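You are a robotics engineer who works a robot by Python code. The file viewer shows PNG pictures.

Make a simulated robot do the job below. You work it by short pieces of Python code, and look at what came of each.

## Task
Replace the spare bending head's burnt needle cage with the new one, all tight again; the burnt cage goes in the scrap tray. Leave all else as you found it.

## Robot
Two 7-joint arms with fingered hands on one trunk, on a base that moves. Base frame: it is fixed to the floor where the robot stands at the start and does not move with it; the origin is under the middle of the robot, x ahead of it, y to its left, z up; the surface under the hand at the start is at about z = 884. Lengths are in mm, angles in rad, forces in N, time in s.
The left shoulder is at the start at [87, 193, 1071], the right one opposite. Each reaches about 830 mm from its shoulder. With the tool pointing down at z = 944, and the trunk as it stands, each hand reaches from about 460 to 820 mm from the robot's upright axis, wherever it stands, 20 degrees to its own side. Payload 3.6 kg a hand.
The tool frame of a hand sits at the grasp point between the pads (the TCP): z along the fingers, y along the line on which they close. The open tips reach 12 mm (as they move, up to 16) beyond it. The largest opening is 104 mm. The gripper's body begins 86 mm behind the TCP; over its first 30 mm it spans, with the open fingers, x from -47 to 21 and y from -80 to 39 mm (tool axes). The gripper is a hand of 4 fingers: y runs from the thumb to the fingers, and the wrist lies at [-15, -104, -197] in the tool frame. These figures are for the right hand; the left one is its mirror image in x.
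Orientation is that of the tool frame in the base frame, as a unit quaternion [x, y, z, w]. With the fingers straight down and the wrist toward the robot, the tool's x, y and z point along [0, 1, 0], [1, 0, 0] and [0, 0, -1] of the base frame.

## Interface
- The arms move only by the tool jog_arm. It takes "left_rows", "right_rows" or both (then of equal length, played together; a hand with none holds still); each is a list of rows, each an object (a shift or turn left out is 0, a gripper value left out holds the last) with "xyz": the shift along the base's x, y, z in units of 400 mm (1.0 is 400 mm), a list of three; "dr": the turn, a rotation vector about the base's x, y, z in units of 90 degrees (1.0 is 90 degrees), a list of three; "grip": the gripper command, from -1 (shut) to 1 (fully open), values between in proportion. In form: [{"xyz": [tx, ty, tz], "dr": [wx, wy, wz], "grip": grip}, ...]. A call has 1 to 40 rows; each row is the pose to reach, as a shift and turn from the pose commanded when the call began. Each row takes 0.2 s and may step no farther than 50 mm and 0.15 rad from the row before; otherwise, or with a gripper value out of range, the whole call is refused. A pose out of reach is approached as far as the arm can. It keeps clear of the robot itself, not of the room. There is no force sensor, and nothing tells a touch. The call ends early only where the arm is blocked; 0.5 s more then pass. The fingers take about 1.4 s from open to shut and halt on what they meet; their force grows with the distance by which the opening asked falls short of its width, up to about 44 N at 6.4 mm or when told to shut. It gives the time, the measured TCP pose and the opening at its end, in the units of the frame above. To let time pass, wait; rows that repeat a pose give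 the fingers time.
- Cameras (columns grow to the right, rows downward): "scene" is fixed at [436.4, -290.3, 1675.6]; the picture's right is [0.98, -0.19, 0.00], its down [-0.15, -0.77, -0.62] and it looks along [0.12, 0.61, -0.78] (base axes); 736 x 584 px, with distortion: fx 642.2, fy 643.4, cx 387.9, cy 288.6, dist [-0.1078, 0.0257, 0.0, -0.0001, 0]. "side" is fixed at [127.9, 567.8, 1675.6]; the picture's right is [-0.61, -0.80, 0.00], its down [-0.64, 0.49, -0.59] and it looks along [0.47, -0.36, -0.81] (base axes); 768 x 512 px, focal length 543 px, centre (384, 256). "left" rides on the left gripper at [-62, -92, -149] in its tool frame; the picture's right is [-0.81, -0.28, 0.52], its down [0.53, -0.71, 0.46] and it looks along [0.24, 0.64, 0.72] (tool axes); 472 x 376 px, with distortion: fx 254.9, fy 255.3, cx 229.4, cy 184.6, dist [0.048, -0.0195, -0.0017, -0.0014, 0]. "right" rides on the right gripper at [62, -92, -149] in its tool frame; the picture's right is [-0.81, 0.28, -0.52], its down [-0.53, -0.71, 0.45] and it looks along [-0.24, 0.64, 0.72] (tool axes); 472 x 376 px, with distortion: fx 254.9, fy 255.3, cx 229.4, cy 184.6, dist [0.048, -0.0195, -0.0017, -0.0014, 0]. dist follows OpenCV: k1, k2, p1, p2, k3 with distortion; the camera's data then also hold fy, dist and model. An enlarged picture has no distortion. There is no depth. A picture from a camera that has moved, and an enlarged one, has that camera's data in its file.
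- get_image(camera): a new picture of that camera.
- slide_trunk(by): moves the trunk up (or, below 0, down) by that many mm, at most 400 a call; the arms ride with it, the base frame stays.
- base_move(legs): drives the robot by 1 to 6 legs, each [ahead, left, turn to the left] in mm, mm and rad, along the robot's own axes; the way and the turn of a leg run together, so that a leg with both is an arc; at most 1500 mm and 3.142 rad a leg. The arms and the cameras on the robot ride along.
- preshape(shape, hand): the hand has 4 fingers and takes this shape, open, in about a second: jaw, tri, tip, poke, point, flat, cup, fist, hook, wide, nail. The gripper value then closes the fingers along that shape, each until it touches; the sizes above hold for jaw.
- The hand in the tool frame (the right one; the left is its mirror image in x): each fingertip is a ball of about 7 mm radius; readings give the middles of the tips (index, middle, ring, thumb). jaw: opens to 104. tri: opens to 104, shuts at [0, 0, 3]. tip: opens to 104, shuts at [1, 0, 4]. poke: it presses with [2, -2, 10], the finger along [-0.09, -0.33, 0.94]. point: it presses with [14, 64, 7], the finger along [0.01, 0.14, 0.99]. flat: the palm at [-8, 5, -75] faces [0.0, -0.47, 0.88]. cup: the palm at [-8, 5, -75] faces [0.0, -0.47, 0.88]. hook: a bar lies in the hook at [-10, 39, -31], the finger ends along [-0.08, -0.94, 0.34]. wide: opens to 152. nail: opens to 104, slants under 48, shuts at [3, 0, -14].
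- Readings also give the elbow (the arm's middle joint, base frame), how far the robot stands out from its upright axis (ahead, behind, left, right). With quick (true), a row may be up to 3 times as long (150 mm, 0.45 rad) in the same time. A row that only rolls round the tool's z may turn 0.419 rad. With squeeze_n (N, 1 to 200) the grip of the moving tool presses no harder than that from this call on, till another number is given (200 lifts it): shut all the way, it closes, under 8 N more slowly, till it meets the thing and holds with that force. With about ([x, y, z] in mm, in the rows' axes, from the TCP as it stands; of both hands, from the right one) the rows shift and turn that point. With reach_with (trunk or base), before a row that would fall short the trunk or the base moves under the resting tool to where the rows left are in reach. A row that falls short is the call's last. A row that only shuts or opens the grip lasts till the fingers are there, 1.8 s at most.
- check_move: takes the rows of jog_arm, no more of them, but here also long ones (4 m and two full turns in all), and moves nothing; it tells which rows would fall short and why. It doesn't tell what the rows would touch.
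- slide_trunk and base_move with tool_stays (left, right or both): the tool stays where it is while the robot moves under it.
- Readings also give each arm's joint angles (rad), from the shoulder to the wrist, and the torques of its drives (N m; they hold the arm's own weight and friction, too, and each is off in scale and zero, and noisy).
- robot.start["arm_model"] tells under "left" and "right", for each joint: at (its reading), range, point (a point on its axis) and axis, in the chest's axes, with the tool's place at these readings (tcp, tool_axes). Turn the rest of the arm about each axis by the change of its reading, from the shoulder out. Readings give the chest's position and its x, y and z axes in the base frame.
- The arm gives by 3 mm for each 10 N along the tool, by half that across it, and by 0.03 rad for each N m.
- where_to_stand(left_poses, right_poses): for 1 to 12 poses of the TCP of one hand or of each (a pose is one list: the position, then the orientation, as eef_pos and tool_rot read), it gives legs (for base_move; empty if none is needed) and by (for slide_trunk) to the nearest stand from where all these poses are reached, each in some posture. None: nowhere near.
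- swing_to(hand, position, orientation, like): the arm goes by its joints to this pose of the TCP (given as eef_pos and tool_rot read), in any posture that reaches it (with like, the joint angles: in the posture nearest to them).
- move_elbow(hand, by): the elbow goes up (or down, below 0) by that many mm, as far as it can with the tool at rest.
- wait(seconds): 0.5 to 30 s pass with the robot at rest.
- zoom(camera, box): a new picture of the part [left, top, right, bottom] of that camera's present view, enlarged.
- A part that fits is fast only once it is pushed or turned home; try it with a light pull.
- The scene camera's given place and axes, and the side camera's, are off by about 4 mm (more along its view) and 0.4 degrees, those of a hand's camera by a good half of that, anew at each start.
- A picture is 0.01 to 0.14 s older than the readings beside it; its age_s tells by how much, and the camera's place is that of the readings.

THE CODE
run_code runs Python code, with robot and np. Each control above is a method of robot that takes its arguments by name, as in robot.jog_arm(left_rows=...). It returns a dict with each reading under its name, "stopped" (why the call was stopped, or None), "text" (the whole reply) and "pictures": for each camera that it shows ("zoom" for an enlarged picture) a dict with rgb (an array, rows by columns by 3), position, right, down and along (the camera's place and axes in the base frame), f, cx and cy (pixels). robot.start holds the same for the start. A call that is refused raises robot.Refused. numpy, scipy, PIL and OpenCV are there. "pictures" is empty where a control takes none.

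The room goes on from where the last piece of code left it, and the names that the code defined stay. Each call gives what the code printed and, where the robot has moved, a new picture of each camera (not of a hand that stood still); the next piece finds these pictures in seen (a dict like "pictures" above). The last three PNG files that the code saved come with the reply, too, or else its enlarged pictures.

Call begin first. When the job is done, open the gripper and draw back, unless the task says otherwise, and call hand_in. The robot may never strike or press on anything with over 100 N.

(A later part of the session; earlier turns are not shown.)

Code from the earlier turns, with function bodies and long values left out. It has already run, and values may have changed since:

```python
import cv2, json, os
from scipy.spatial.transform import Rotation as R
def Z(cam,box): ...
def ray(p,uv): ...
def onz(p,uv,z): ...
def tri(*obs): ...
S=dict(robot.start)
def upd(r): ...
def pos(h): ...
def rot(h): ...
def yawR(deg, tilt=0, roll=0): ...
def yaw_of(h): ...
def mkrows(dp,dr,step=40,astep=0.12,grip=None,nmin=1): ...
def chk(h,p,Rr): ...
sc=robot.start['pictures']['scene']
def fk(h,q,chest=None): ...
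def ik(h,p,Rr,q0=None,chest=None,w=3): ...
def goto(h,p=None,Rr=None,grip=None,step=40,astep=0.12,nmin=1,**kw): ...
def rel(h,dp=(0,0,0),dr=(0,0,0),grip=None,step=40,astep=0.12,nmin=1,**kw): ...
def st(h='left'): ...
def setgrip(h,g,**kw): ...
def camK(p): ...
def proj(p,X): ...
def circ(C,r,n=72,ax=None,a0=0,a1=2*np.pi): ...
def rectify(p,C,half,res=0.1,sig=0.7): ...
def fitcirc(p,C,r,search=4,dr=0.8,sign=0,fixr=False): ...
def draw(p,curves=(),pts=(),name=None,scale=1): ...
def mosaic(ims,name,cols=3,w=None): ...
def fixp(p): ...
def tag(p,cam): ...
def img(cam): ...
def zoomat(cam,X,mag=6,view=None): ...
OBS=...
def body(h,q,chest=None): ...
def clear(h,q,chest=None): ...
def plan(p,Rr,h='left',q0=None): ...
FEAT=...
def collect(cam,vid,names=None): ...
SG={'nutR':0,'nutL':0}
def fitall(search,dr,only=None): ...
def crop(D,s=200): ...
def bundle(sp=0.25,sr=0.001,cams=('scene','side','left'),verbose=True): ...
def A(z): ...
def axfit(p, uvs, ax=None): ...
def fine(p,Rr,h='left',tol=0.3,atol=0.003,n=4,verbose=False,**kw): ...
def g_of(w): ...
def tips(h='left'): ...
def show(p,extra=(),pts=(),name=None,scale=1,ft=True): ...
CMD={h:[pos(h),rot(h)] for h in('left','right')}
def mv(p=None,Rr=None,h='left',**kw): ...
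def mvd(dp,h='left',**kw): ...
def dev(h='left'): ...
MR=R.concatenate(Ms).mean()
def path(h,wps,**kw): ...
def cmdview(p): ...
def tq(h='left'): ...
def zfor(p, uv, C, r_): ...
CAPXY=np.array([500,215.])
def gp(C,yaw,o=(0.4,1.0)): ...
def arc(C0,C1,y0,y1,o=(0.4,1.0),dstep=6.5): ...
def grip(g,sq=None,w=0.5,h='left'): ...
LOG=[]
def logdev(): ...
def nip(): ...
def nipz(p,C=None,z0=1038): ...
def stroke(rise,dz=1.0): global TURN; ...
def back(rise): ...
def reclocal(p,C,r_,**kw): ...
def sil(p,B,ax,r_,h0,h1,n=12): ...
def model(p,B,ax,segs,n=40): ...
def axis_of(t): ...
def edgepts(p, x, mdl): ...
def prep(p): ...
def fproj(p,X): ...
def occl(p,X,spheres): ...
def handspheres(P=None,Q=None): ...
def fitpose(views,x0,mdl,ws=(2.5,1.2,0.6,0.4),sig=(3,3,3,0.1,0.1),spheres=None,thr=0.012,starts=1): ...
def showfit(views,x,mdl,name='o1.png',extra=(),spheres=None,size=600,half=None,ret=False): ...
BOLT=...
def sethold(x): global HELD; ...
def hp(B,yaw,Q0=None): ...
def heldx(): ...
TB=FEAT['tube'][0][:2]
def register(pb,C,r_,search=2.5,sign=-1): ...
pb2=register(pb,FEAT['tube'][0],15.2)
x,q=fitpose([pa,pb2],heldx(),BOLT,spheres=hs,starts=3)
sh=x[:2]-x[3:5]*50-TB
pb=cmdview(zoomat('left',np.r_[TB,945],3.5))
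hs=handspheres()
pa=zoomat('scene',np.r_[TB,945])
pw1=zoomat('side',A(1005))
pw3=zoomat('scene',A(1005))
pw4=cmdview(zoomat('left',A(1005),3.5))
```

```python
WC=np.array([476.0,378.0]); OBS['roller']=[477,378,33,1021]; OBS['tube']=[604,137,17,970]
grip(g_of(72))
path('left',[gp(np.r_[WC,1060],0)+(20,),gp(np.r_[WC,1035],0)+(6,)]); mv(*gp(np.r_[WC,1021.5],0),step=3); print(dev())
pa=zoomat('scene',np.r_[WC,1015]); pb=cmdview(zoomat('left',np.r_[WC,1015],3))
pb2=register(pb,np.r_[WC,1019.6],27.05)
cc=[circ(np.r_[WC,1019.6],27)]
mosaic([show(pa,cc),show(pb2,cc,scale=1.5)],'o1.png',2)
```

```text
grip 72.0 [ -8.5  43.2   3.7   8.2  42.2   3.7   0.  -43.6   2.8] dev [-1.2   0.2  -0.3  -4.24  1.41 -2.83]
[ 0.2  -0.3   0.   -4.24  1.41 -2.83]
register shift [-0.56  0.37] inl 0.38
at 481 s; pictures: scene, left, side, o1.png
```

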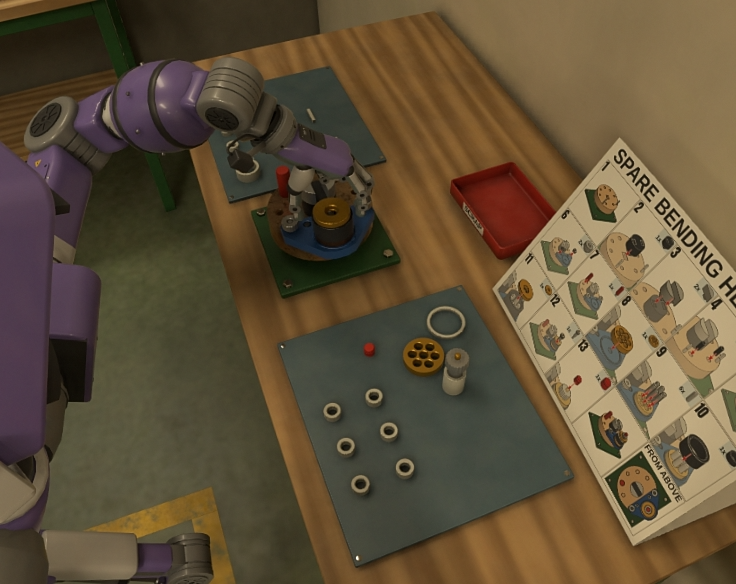

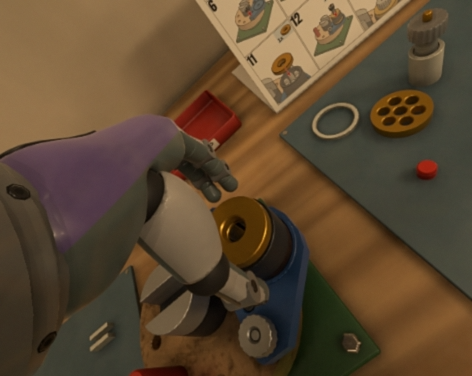

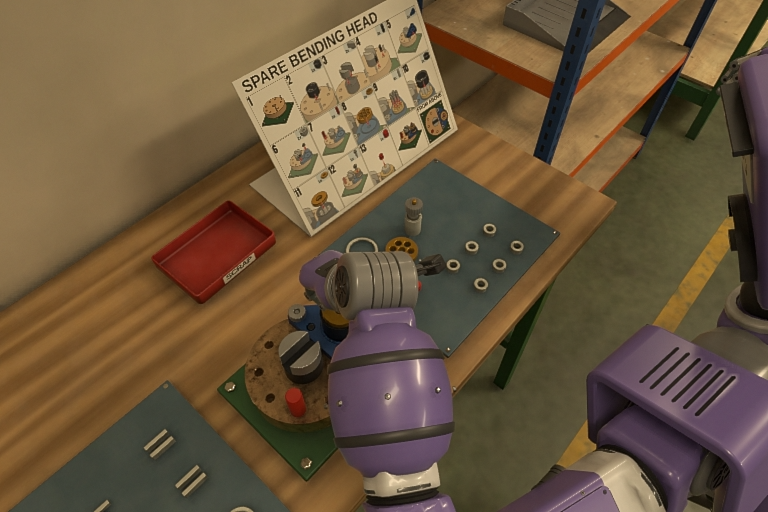

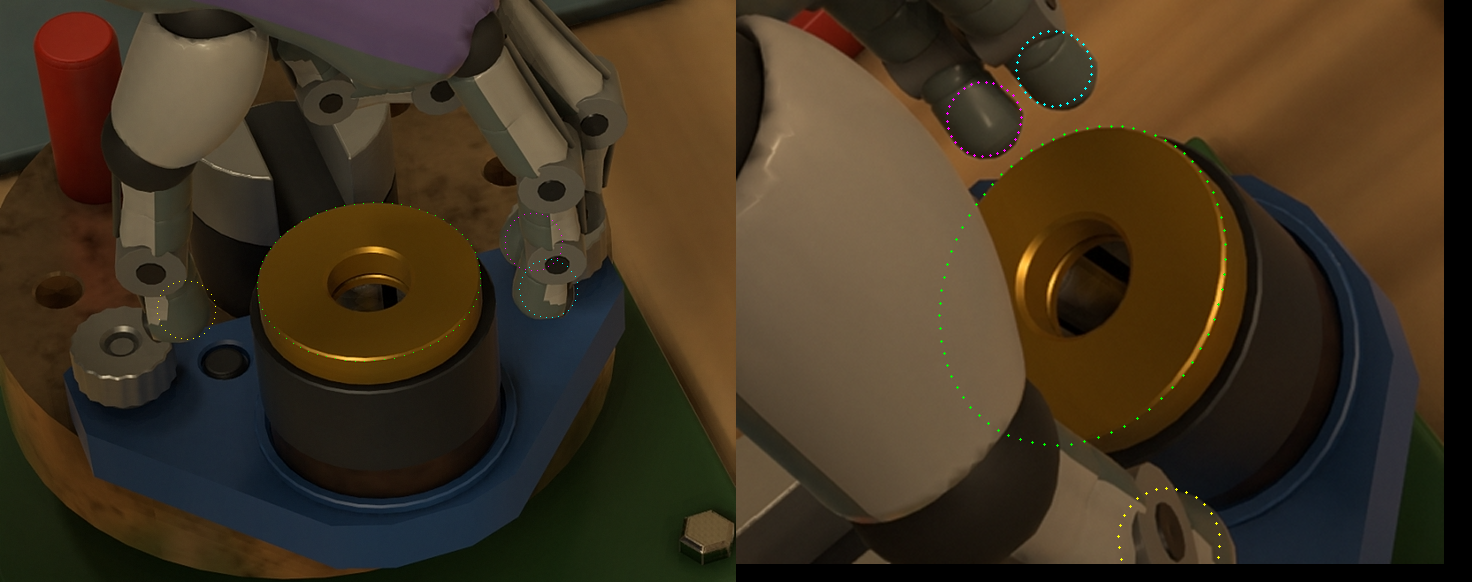

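```python
mvd((0,0,-0.7))
grip(-1,8)
ims=[zoomat('scene',np.r_[WC,1015])['rgb'][100:520,130:630]]
for dz in(4,10):
    mvd((0,0,dz),step=1.5); print(dev(),tips()[[0,1,3]].ravel())
    ims.append(zoomat('scene',np.r_[WC,1015])['rgb'][100:520,130:630])
mosaic(ims,'o1.png',3)
```

```text
grip 48.5 [ -8.5  32.1   4.    8.4  33.1   3.9   0.3 -30.7   3. ] dev [ 0.7  -0.1   0.2  -4.24  1.41 -2.83]
[ 0.9   0.7  -0.9  -4.24  1.41 -2.83] [ -8.5  32.1   4.    8.4  33.1   3.9  -0.5 -30.8   2.6]
[-0.6  -1.3   0.1  -4.24  1.41 -2.83] [ -8.5  32.1   4.    8.4  33.1   3.9  -0.5 -30.8   2.6]
at 486 s; pictures: scene, left, side, o1.png
```

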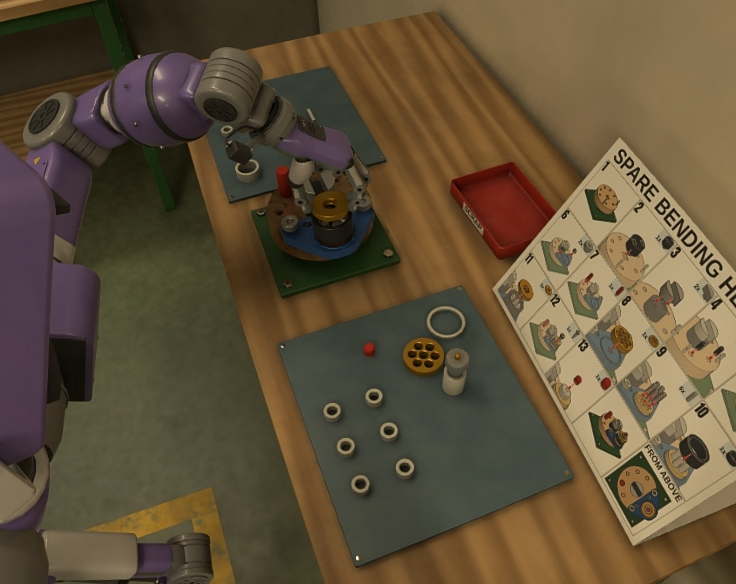

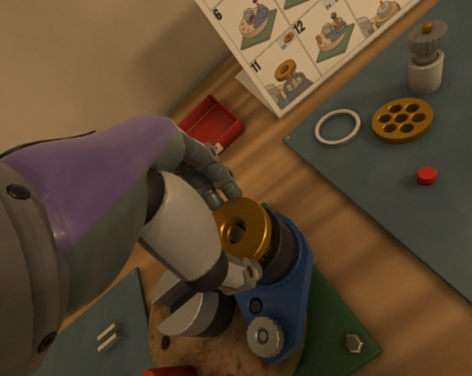

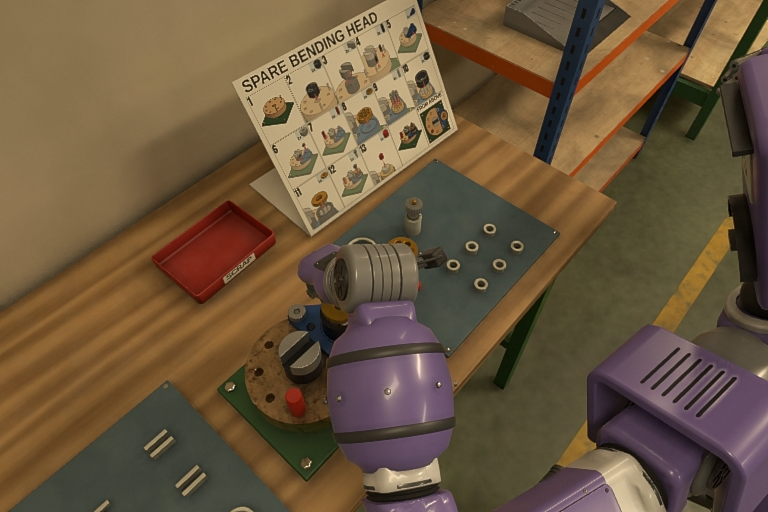

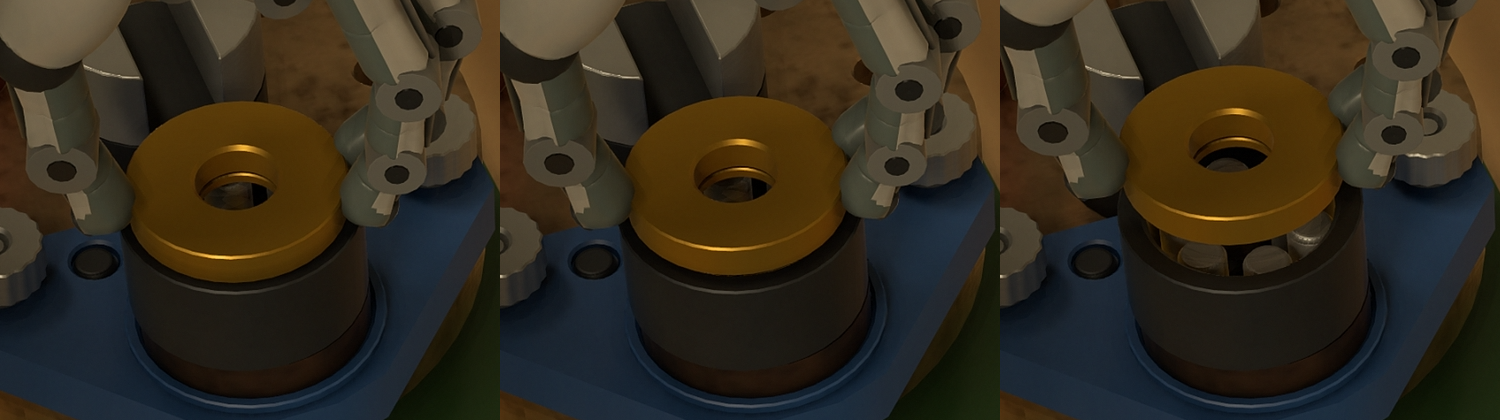

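```python
RG=FEAT['ring'][0][:2]
print(plan(np.r_[RG,903],yawR(0)),plan(np.r_[RG,903],yawR(10)))
WASH=[('c',27,-0.5,'far',20),('c',26.4,0,'near',16),('c',27,-7.7,'near',16),('c',9.9,-1,'near',10),('c',11,0,'far',10)]
pa=zoomat('scene',np.r_[WC,1025]); pb=cmdview(zoomat('left',np.r_[WC,1025],3)); hs=handspheres()
x,q=fitpose([pa,pb],np.r_[WC,1033.5,0,0],WASH,spheres=hs,starts=3); print(x,q); sethold(x)
mvd((0,0,25),step=8)
path('left',[hp(np.r_[RG,1050],0)+(20,),hp(np.r_[RG,925],0)+(15,)]); mv(*hp(np.r_[RG,912],0),step=4); print(dev(),clear('left',S['left_joint angles']))
pa=zoomat('scene',np.r_[RG,905]); pb=cmdview(zoomat('left',np.r_[RG,905],2.7)); hs=handspheres()
x,q=fitpose([pa,pb],heldx(),WASH,spheres=hs,starts=3); print(x,q,x-heldx())
showfit([pa,pb],x,WASH,spheres=hs,size=700,extra=[circ(FEAT['ring'][0],28.7)])
```

```text
{'err': np.float64(0.0), 'margin': np.float64(0.33), 'clear': (np.float64(31.4), 'roller', 5)} {'err': np.float64(0.0), 'margin': np.float64(0.3), 'clear': (np.float64(38.1), 'roller', 5)}
[ 475.19  377.61 1033.36   -0.01   -0.  ] [(50, 66), (38, 61)]
held at [0.01 0.19 1.44] axis [-0.004, -0.007, -1.0]
[-0.95  0.9  -0.44 -0.47 -2.81 -2.82] (np.float64(46.2), 'roller', 6)
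[618.53 241.17 913.69   0.01   0.04] [(56, 66), (24, 61)] [-1.69 -0.73  1.69  0.01  0.04]
at 493 s; pictures: scene, left, side, o1.png
```

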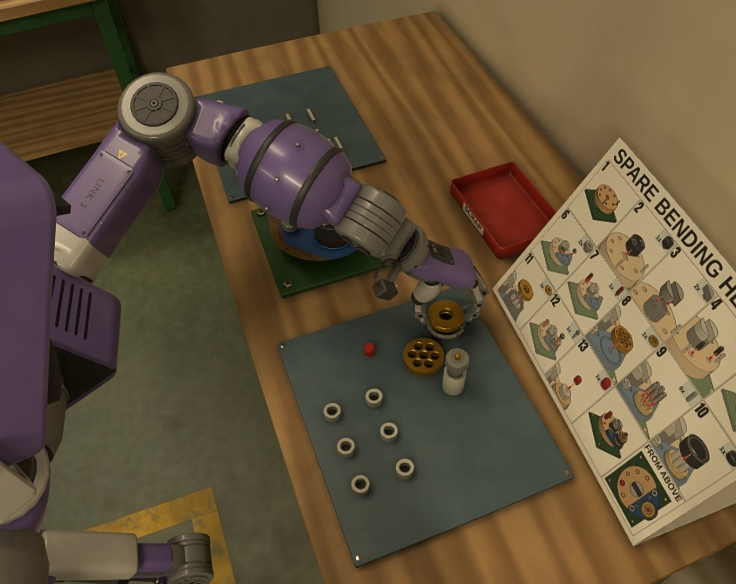

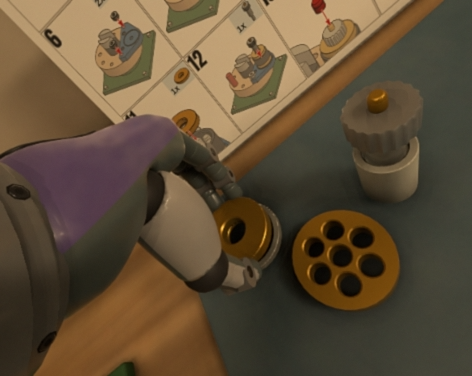

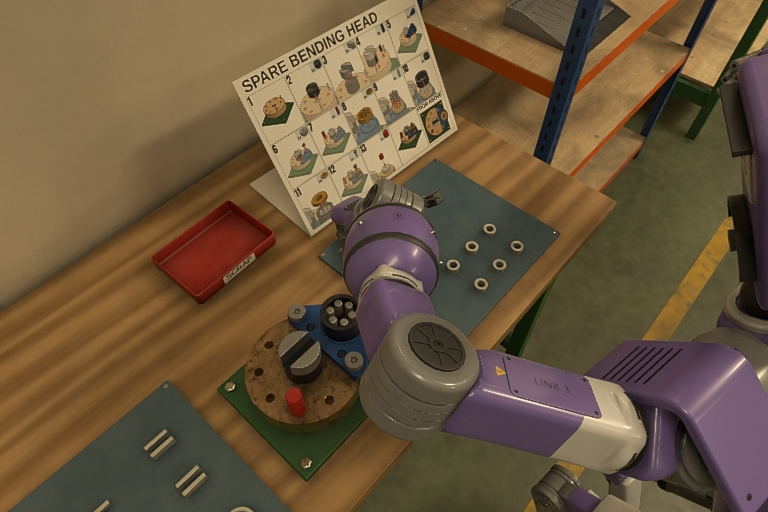

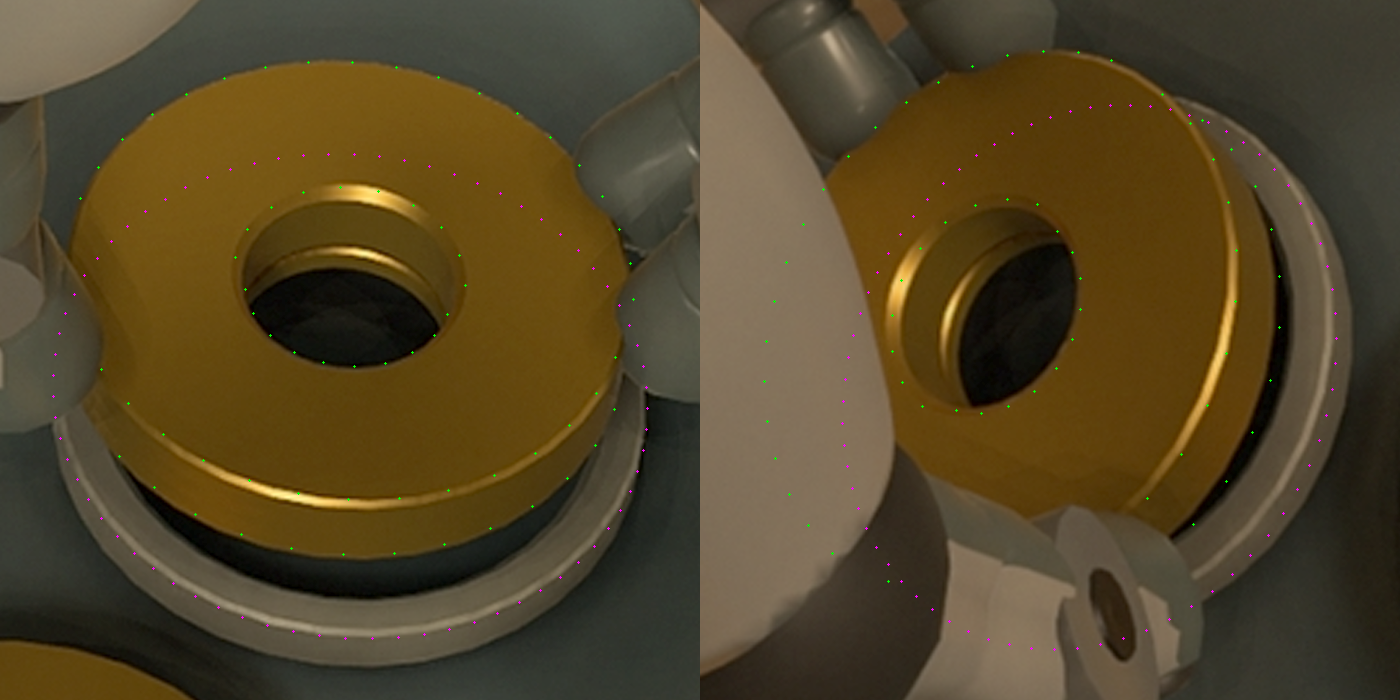

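```python
mvd((1.3,0.5,-5),step=2); print(dev())
mvd((0,0,-5.5),step=1.5); print(dev(),tips()[[0,1,3]].ravel())
pa=zoomat('scene',np.r_[RG,905])
WASH_PLACE=(CMD['left'][0].copy(),CMD['left'][1])
grip(g_of(70))
mvd((0,0,25),step=6)
pb=zoomat('scene',np.r_[RG,905])
mvd((0,0,130),step=25)
mv((440,430,1100),yawR(0),step=25); mvd((0,0,-4),step=2)
pw3=zoomat('scene',A(1000)); pw4=zoomat('left',A(1000),3.5)
print(reclocal(pb,np.r_[RG,901.6],27.05,search=3,dr=0.2))
mosaic([pa['rgb'],pb['rgb'],pw3['rgb'],cv2.resize(pw4['rgb'],None,fx=1.5,fy=1.5)],'o1.png',2)
```

```text
[ 0.05 -0.2   0.26 -1.88 -1.39 -2.82]
[-1.25 -0.3   1.36 -0.47 -2.81 -2.82] [ -8.1  30.9   3.7   9.5  31.8   2.4   0.  -30.8   3.2]
grip 70.7 [ -8.9  41.8   4.2   8.4  41.7   4.    0.3 -42.6   2.8] dev [-0.15  0.7   1.26 -0.47 -2.81 -2.82]
(array([621.39, 243.85, 901.6 ]), 26.96, 0.87)
at 503 s; pictures: scene, left, side, o1.png
```

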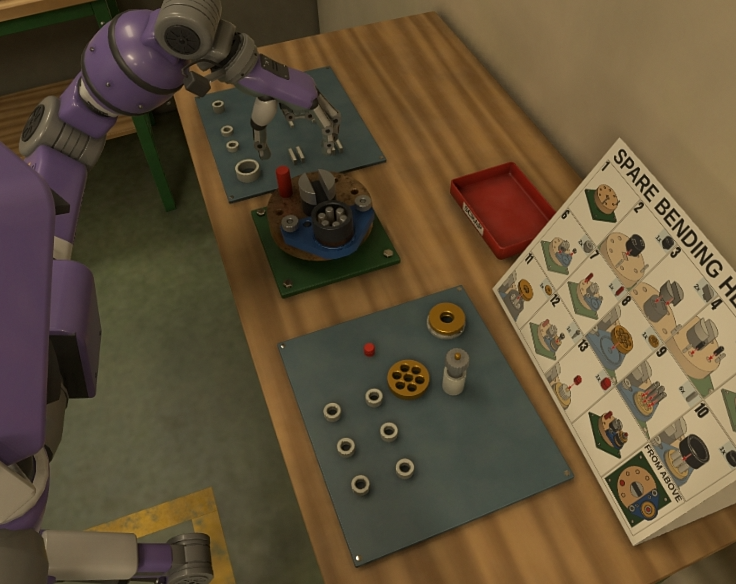

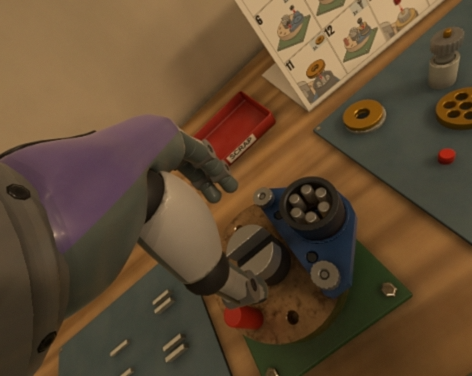

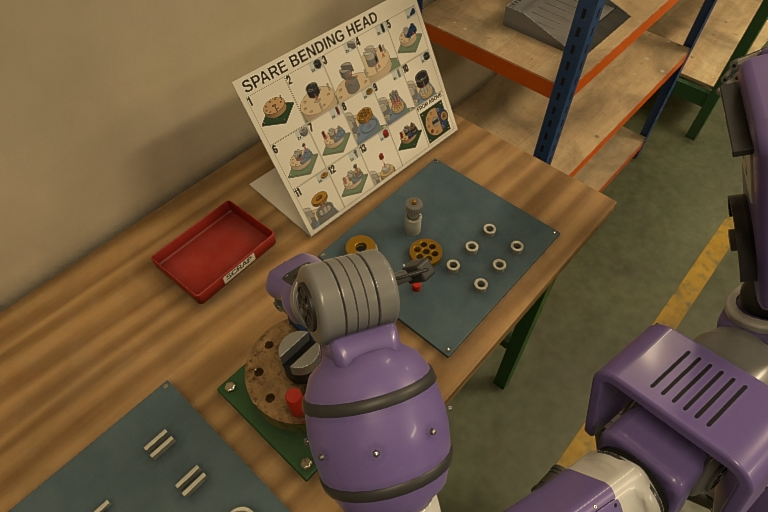

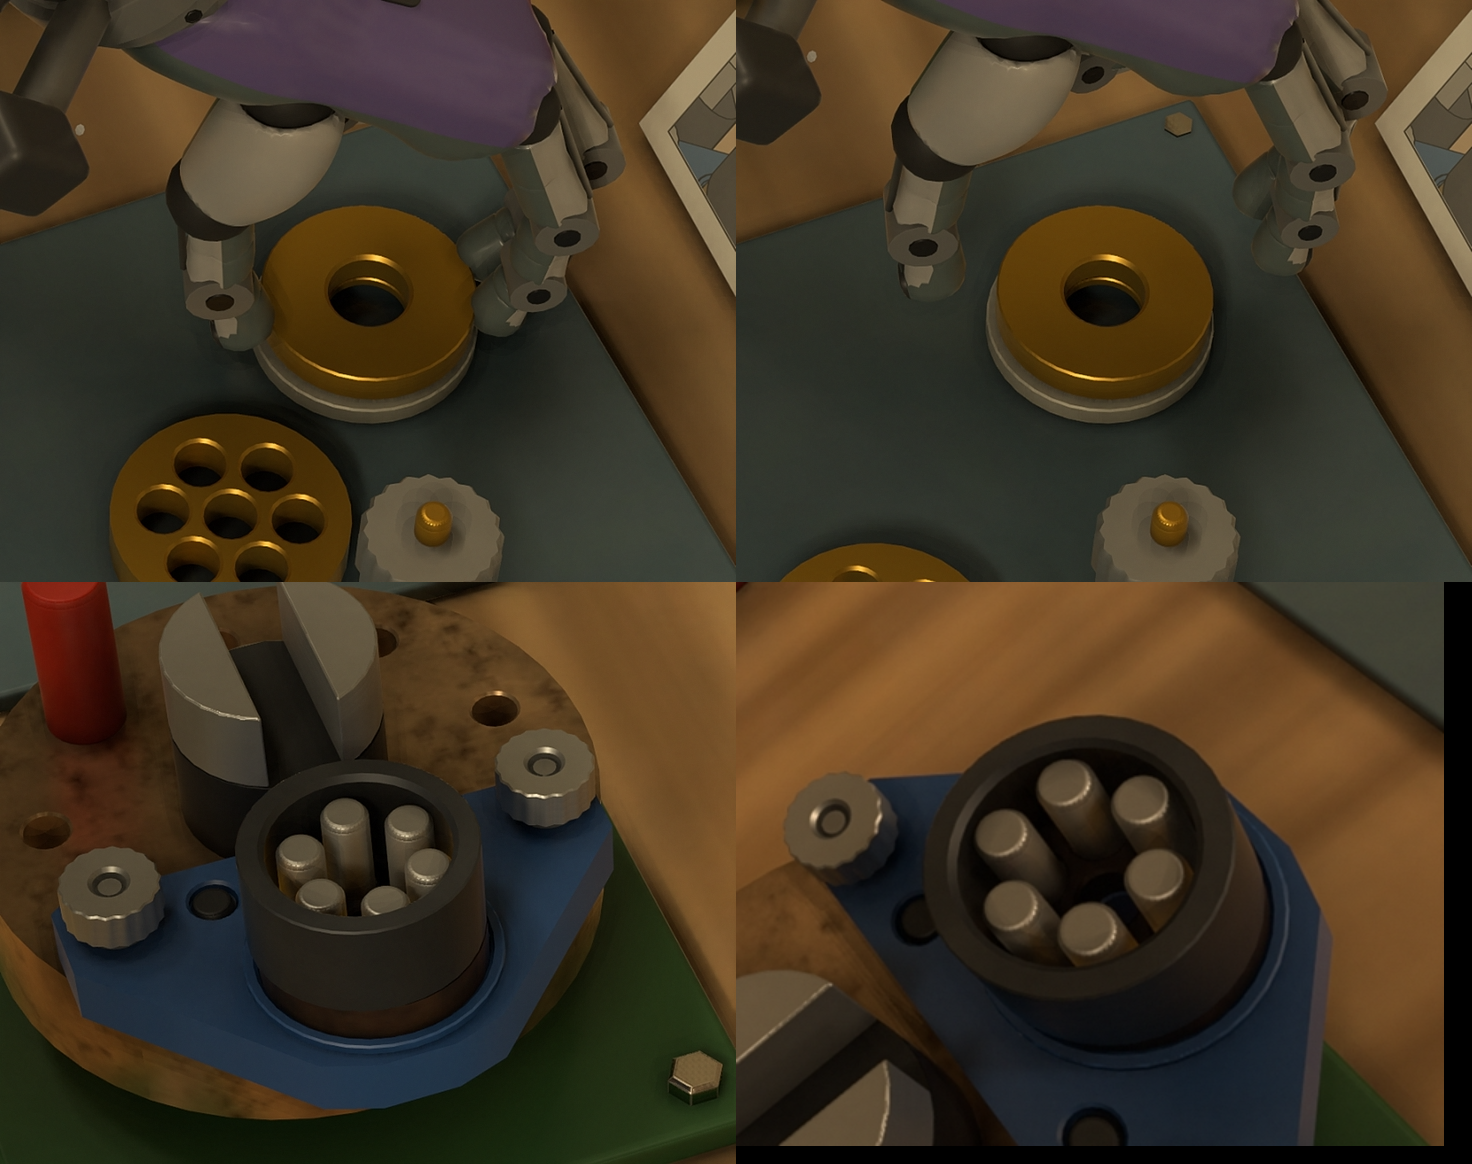

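```python
def survey(names,zs=None):
    for k in names:
        C,r_=FEAT[k]; p=zoomat('scene',C); print(k,C,reclocal(p,C,r_,search=4,dr=0.2,sign=SG.get(k,-1)))
    return p
v=img('scene'); c0=onz(v,(408,376),900); print(c0)
pc=zoomat('scene',c0); f=fitcirc(pc,np.r_[c0[:2],899.96],29.2,search=5,dr=0.2,sign=-1); print(f); FEAT['cage'][0]=f['C']
survey(['h1','h2','h5','h6','nutL','nutR','pin'])
ROLL=[('c',29.9,-0.7,'far',20),('c',29.2,0,'near',16),('c',23.5,0,'far',16),('c',29.9,-27.7,'near',16),('s',29.9,-3,-25,8)]
print(reclocal(pw3,np.r_[WC,1010.3],29.9,search=3,dr=0.3),reclocal(pw3,np.r_[WC,1010.5],23.5,search=3,dr=1))
pcap=zoomat('scene',np.r_[CAPXY,900])
mosaic([pc['rgb'],show(pcap,[circ(np.r_[CAPXY,888],8)],ft=False)],'o1.png',2)
```

```text
[544.28 157.84 900.  ]
{'C': array([544.11, 155.67, 899.96]), 'r': np.float64(28.963138972577944), 'inl': 0.9916666666666667, 'score': np.float64(0.27640568502698326)}
h1 [492.39 136.55 899.6 ] (array([492.4 , 136.57, 899.6 ]), 11.49, 0.96)
h2 [433.46 125.51 899.6 ] (array([433.43, 125.48, 899.6 ]), 11.48, 0.96)
h5 [512.68  28.41 899.63] (array([512.7 ,  28.44, 899.63]), 11.49, 0.97)
h6 [453.69  17.41 899.71] (array([453.62,  17.37, 899.71]), 11.49, 0.97)
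nutL [414.28 401.7  985.89] (array([414.2 , 401.75, 985.89]), 4.33, 0.86)
nutR [528.31 423.1  985.76] (array([528.29, 423.25, 985.76]), 4.34, 0.97)
pin [ 413.59  497.01 1004.65] (array([ 413.5 ,  497.03, 1004.65]), 9.37, 0.97)
(array([ 475.71,  378.96, 1010.3 ]), 29.94, 0.7) (array([ 475.67,  377.72, 1010.5 ]), 22.92, 0.66)
at 503 s; pictures: o1.png
```

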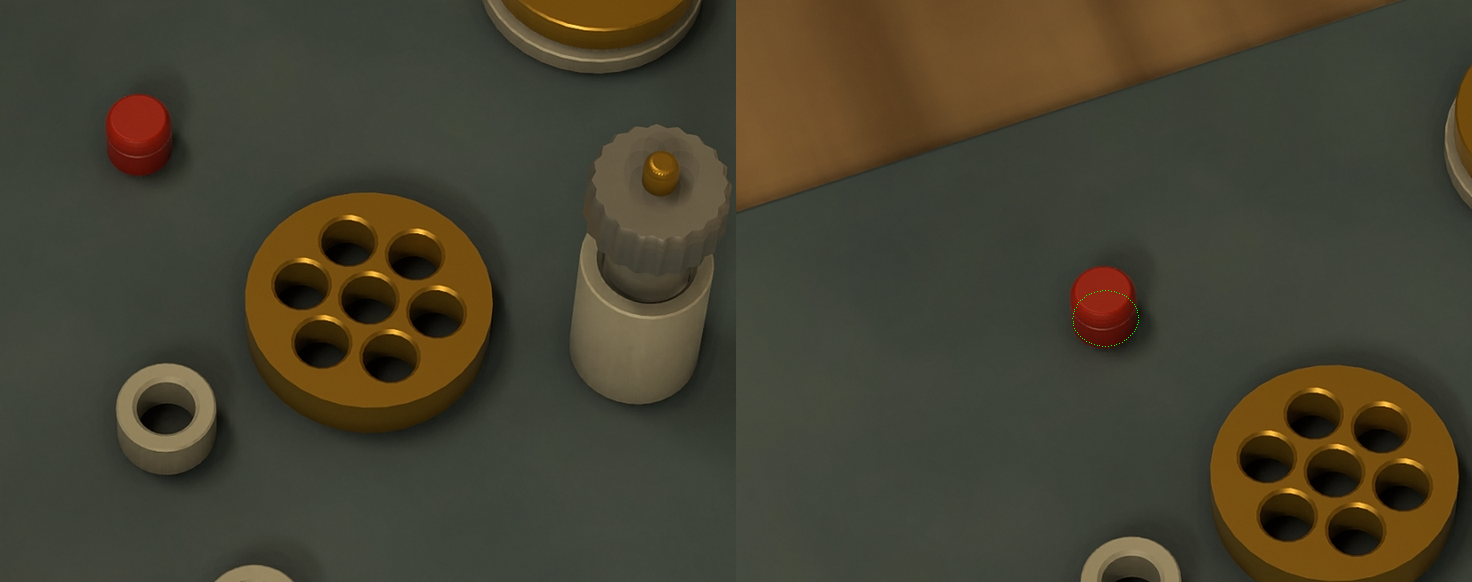

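```python
RC=np.array([475.7,378.3]); RP=np.array([600,30.])
print(plan(np.r_[RP,910],yawR(-20)))
grip(g_of(78))
path('left',[gp(np.r_[RC,1050],0)+(20,),gp(np.r_[RC,1020],0)+(6,)]); mv(*gp(np.r_[RC,1005],0),step=3); print(dev())
grip(-1,10)
ims=[zoomat('scene',np.r_[RC,1005])['rgb'][50:520,130:630]]
for dz in(6,26):
    mvd((0,0,dz),step=2); print(dev(),tips()[[0,1,3]].ravel())
    ims.append(zoomat('scene',np.r_[RC,1005])['rgb'][50:520,130:630])
mosaic(ims,'o1.png',3)
```

```text
{'err': np.float64(5.5), 'margin': np.float64(0.0), 'clear': (np.float64(42.6), 'roller', 0)}
grip 78.6 [ -9.3  45.7   4.    8.1  45.2   4.1  -0.3 -46.8   3.3] dev [-0.5   1.1   0.9  -4.24  4.24 -2.83]
[-0.1  -1.   -1.   -4.24  4.24 -2.83]
grip 54.6 [ -9.5  35.9   3.8   9.1  37.1   4.   -0.4 -31.7   2.9] dev [-0.1  -0.9  -1.2  -4.24  4.24 -2.83]
[-0.6   0.7  -0.7  -4.24  7.07 -2.83] [ -9.5  35.9   3.8   9.1  37.1   4.   -0.4 -31.7   2.9]
[-0.2   1.5   0.1  -4.24  7.07 -4.24] [ -9.5  35.9   3.8   9.1  37.1   4.   -0.4 -31.7   2.9]
at 515 s; pictures: scene, left, side, o1.png
```

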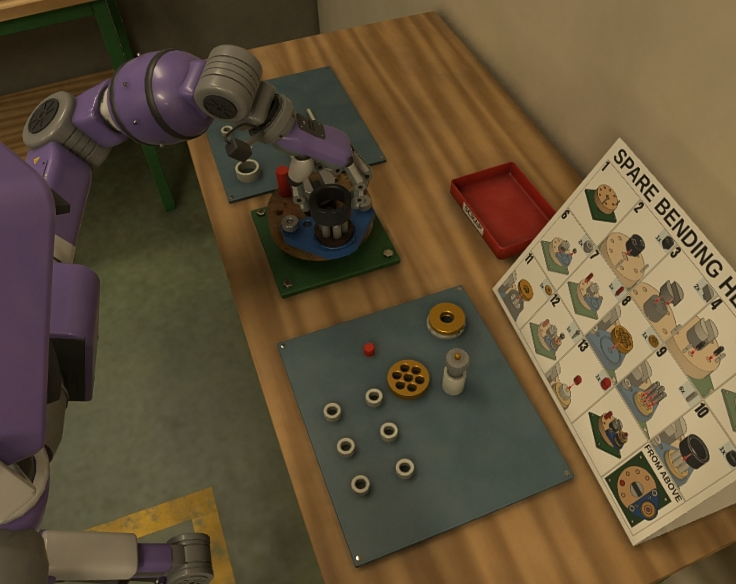

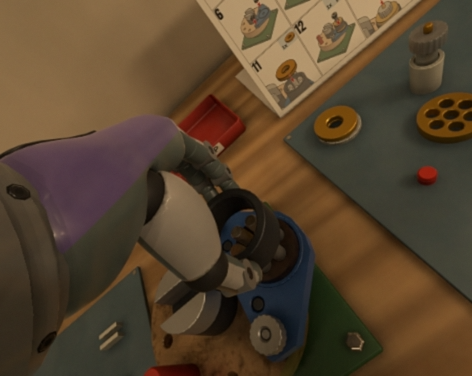

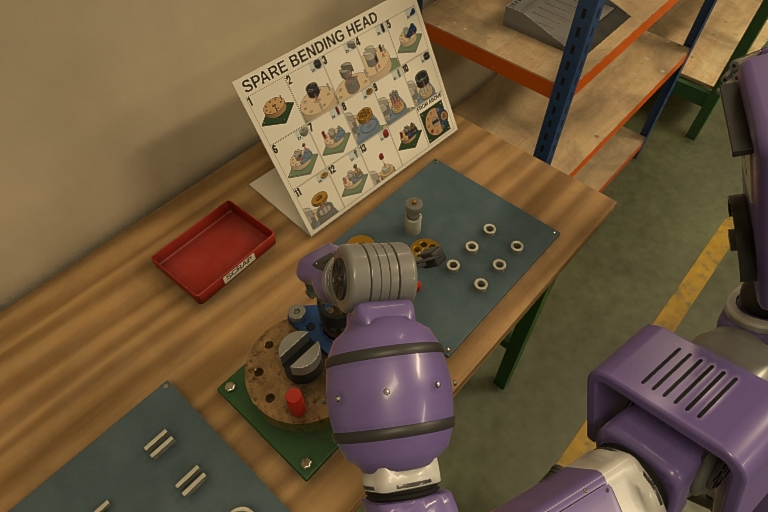

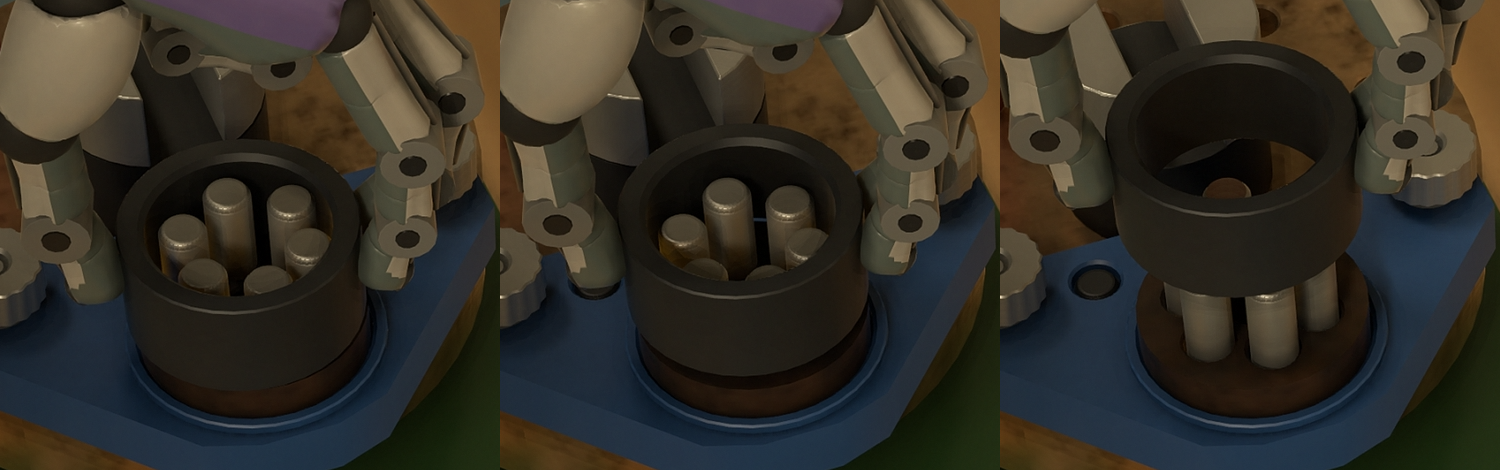

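```python
OBS['roller']=[477,378,33,1008]
mvd((0,0,25),step=8)
print('mat corners',[onz(sc,u,888)[:2] for u in((278,345),(462,286),(573,477),(357,565))])
for p in[(600,30),(600,60),(640,60),(432,195)]:
    for y in(-20,-45,-60):
        print(p,y,plan(np.r_[p,910],yawR(y)))
for k in('h1','h2','h3','h4','h5','h6'):
    print(k,[(y,)+tuple(plan(FEAT[k][0]+[0,0,22],yawR(y)).values()) for y in(-10,-35,-60)])
```

```text
mat corners [array([370.31, 251.82]), array([662.75, 306.73]), array([722.58, -23.49]), array([433.28, -76.52])]
(600, 30) -20 {'err': np.float64(5.4), 'margin': np.float64(0.0), 'clear': (np.float64(46.8), 'tube', 12)}
(600, 30) -45 {'err': np.float64(0.1), 'margin': np.float64(0.01), 'clear': (np.float64(48.3), 'tube', 11)}
(600, 30) -60 {'err': np.float64(0.2), 'margin': np.float64(0.0), 'clear': (np.float64(47.5), 'tube', 11)}
(600, 60) -20 {'err': np.float64(0.1), 'margin': np.float64(0.05), 'clear': (np.float64(24.8), 'tube', 12)}
(600, 60) -45 {'err': np.float64(0.1), 'margin': np.float64(0.08), 'clear': (np.float64(28.6), 'tube', 11)}
(600, 60) -60 {'err': np.float64(0.1), 'margin': np.float64(0.06), 'clear': (np.float64(27.9), 'tube', 11)}
(640, 60) -20 {'err': np.float64(3.3), 'margin': np.float64(0.0), 'clear': (np.float64(30.8), 'tube', 11)}
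(640, 60) -45 {'err': np.float64(0.2), 'margin': np.float64(0.0), 'clear': (np.float64(32.7), 'tube', 11)}
(640, 60) -60 {'err': np.float64(7.2), 'margin': np.float64(0.0), 'clear': (np.float64(29.6), 'tube', 11)}
(432, 195) -20 {'err': np.float64(0.1), 'margin': np.float64(0.06), 'clear': (np.float64(81.0), 'table', 12)}
(432, 195) -45 {'err': np.float64(0.0), 'margin': np.float64(0.2), 'clear': (np.float64(78.5), 'roller', 7)}
(432, 195) -60 {'err': np.float64(0.0), 'margin': np.float64(0.31), 'clear': (np.float64(59.7), 'roller', 7)}
h1 [(-10, np.float64(0.0), np.float64(0.25), (np.float64(55.4), 'tube', 12)), (-35, np.float64(0.0), np.float64(0.34), (np.float64(53.2), 'tube', 12)), (-60, np.float64(0.0), np.float64(0.44), (np.float64(53.5), 'tube', 12))]
h2 [(-10, np.float64(0.1), np.float64(0.04), (np.float64(92.6), 'table', 12)), (-35, np.float64(0.1), np.float64(0.12), (np.float64(92.6), 'table', 12)), (-60, np.float64(0.0), np.float64(0.26), (np.float64(92.6), 'table', 12))]
h3 [(-10, np.float64(0.0), np.float64(0.19), (np.float64(56.2), 'tube', 12)), (-35, np.float64(0.0), np.float64(0.28), (np.float64(56.8), 'tube', 12)), (-60, np.float64(0.0), np.float64(0.29), (np.float64(59.9), 'tube', 12))]
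h4 [(-10, np.float64(0.1), np.float64(0.12), (np.float64(92.7), 'table', 12)), (-35, np.float64(0.0), np.float64(0.17), (np.float64(92.7), 'table', 12)), (-60, np.float64(0.0), np.float64(0.3), (np.float64(92.6), 'table', 12))]
h5 [(-10, np.float64(0.1), np.float64(0.01), (np.float64(80.6), 'tube', 12)), (-35, np.float64(0.1), np.float64(0.11), (np.float64(83.5), 'tube', 12)), (-60, np.float64(0.0), np.float64(0.14), (np.float64(86.7), 'tube', 11))]
h6 [(-10, np.float64(0.2), np.float64(0.0), (np.float64(92.7), 'table', 12)), (-35, np.float64(0.1), np.float64(0.12), (np.float64(92.7), 'table', 12)), (-60, np.float64(0.0), np.float64(0.18), (np.float64(92.7), 'table', 12))]
at 516 s; pictures: scene, left, side
```

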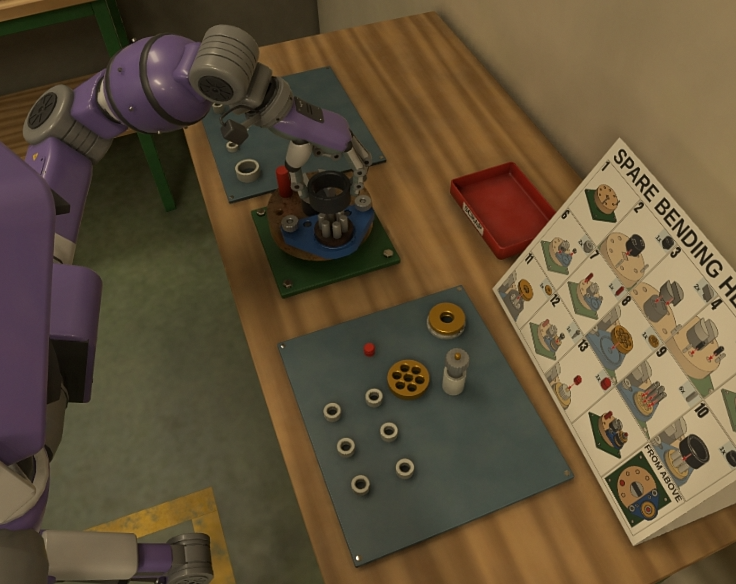

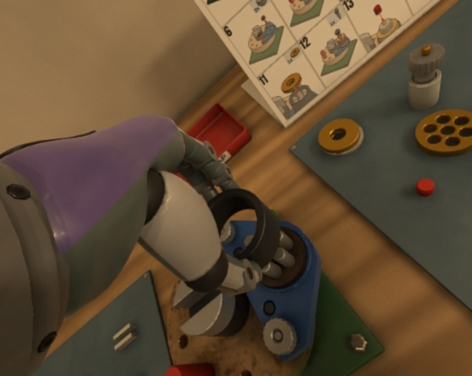

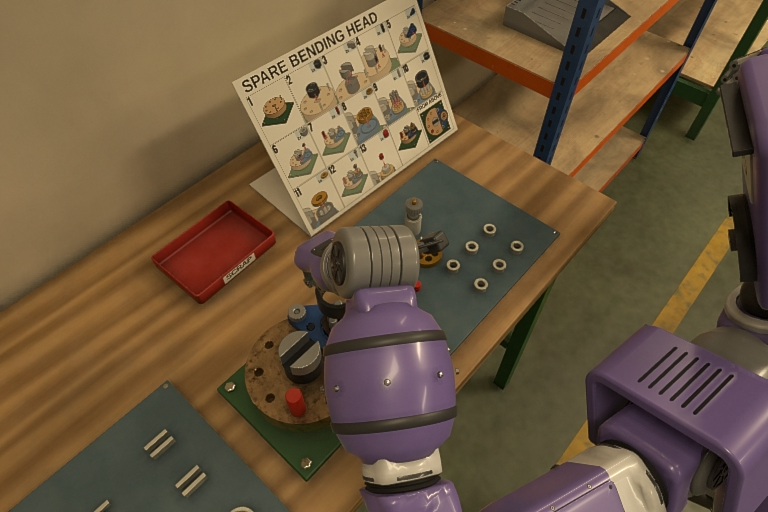

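```python
RP=np.array([430,215.])
print(plan(np.r_[RP,910],yawR(-40)))
path('left',[gp(np.r_[RP,1062],-40)+(20,),gp(np.r_[RP,925],-40)+(15,)]); mv(*gp(np.r_[RP,914],-40),step=3); print(dev(),clear('left',S['left_joint angles']))
pa=zoomat('scene',np.r_[RP,905]); pb=zoomat('left',np.r_[RP,905],2.7); hs=handspheres()
x,q=fitpose([pa,pb],np.r_[RP,920,0,0],ROLL,spheres=hs,starts=3); print(x,q)
showfit([pa,pb],x,ROLL,spheres=hs,size=600)
```

```text
{'err': np.float64(0.0), 'margin': np.float64(0.19), 'clear': (np.float64(73.6), 'roller', 10)}
[-0.68 -0.34  1.4  -2.54  5.44  0.95] (np.float64(74.8), 'roller', 10)
[430.35 214.39 919.83  -0.    -0.  ] [(56, 77), (22, 72)]
at 522 s; pictures: scene, left, side, o1.png
```

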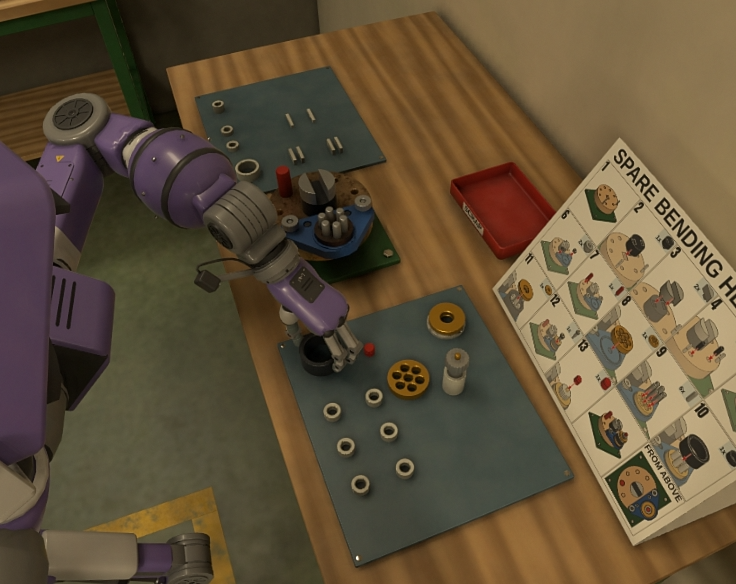

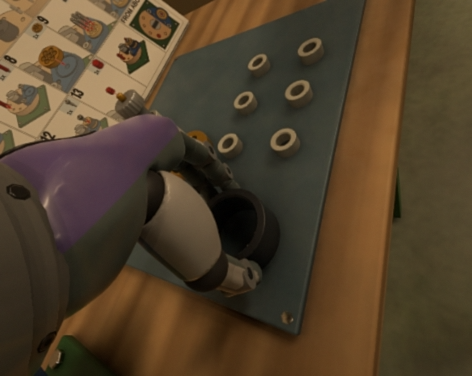

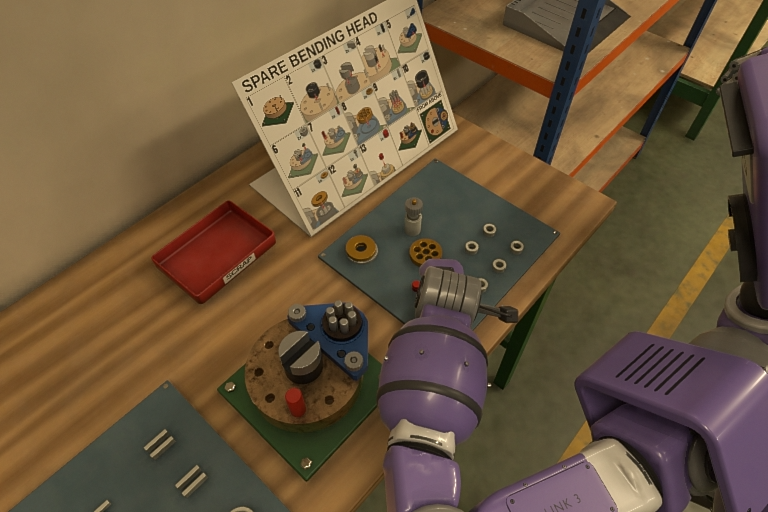

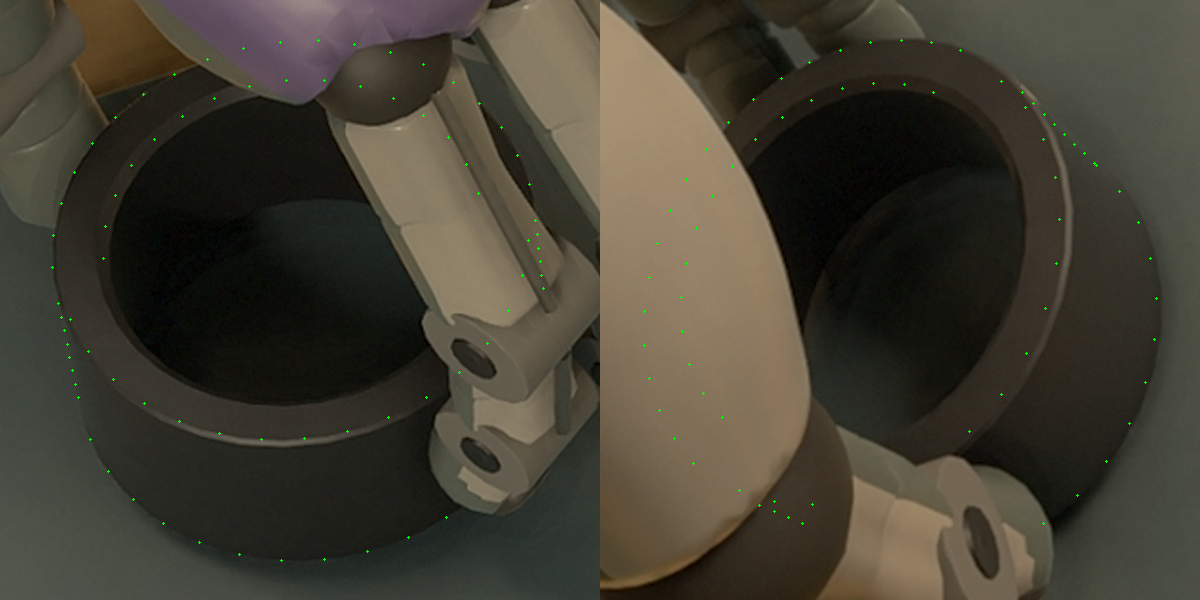

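```python
mvd((0,0,-4.8),step=1.5); print(dev(),tips()[[0,1,3]].ravel())
ROLL_PLACE=(CMD['left'][0].copy(),CMD['left'][1])
grip(g_of(76))
mvd((0,0,30),step=6); mv((470,200,1060),yawR(-10),step=25)
n_side=zoomat('side',A(995))
mv((440,430,1100),yawR(0),step=25); mvd((0,0,-4),step=2)
n_scene=zoomat('scene',A(995)); n_left=zoomat('left',A(995),4.5)
mosaic([n_side['rgb'],n_scene['rgb']],'o1.png',2); draw(n_left,name='o2.png',scale=2);
```

```text
[-1.58 -0.94  1.   -4.35  4.59  0.95] [ -9.5  35.9   3.8   9.1  37.1   4.   -0.4 -31.7   2.9]
grip 77.1 [ -8.8  45.    4.4   8.7  44.7   3.9   0.  -45.2   2.7] dev [-0.98  1.06 -1.2  -1.69  3.63  0.95]
at 531 s; pictures: scene, left, side, o1.png, o2.png
```

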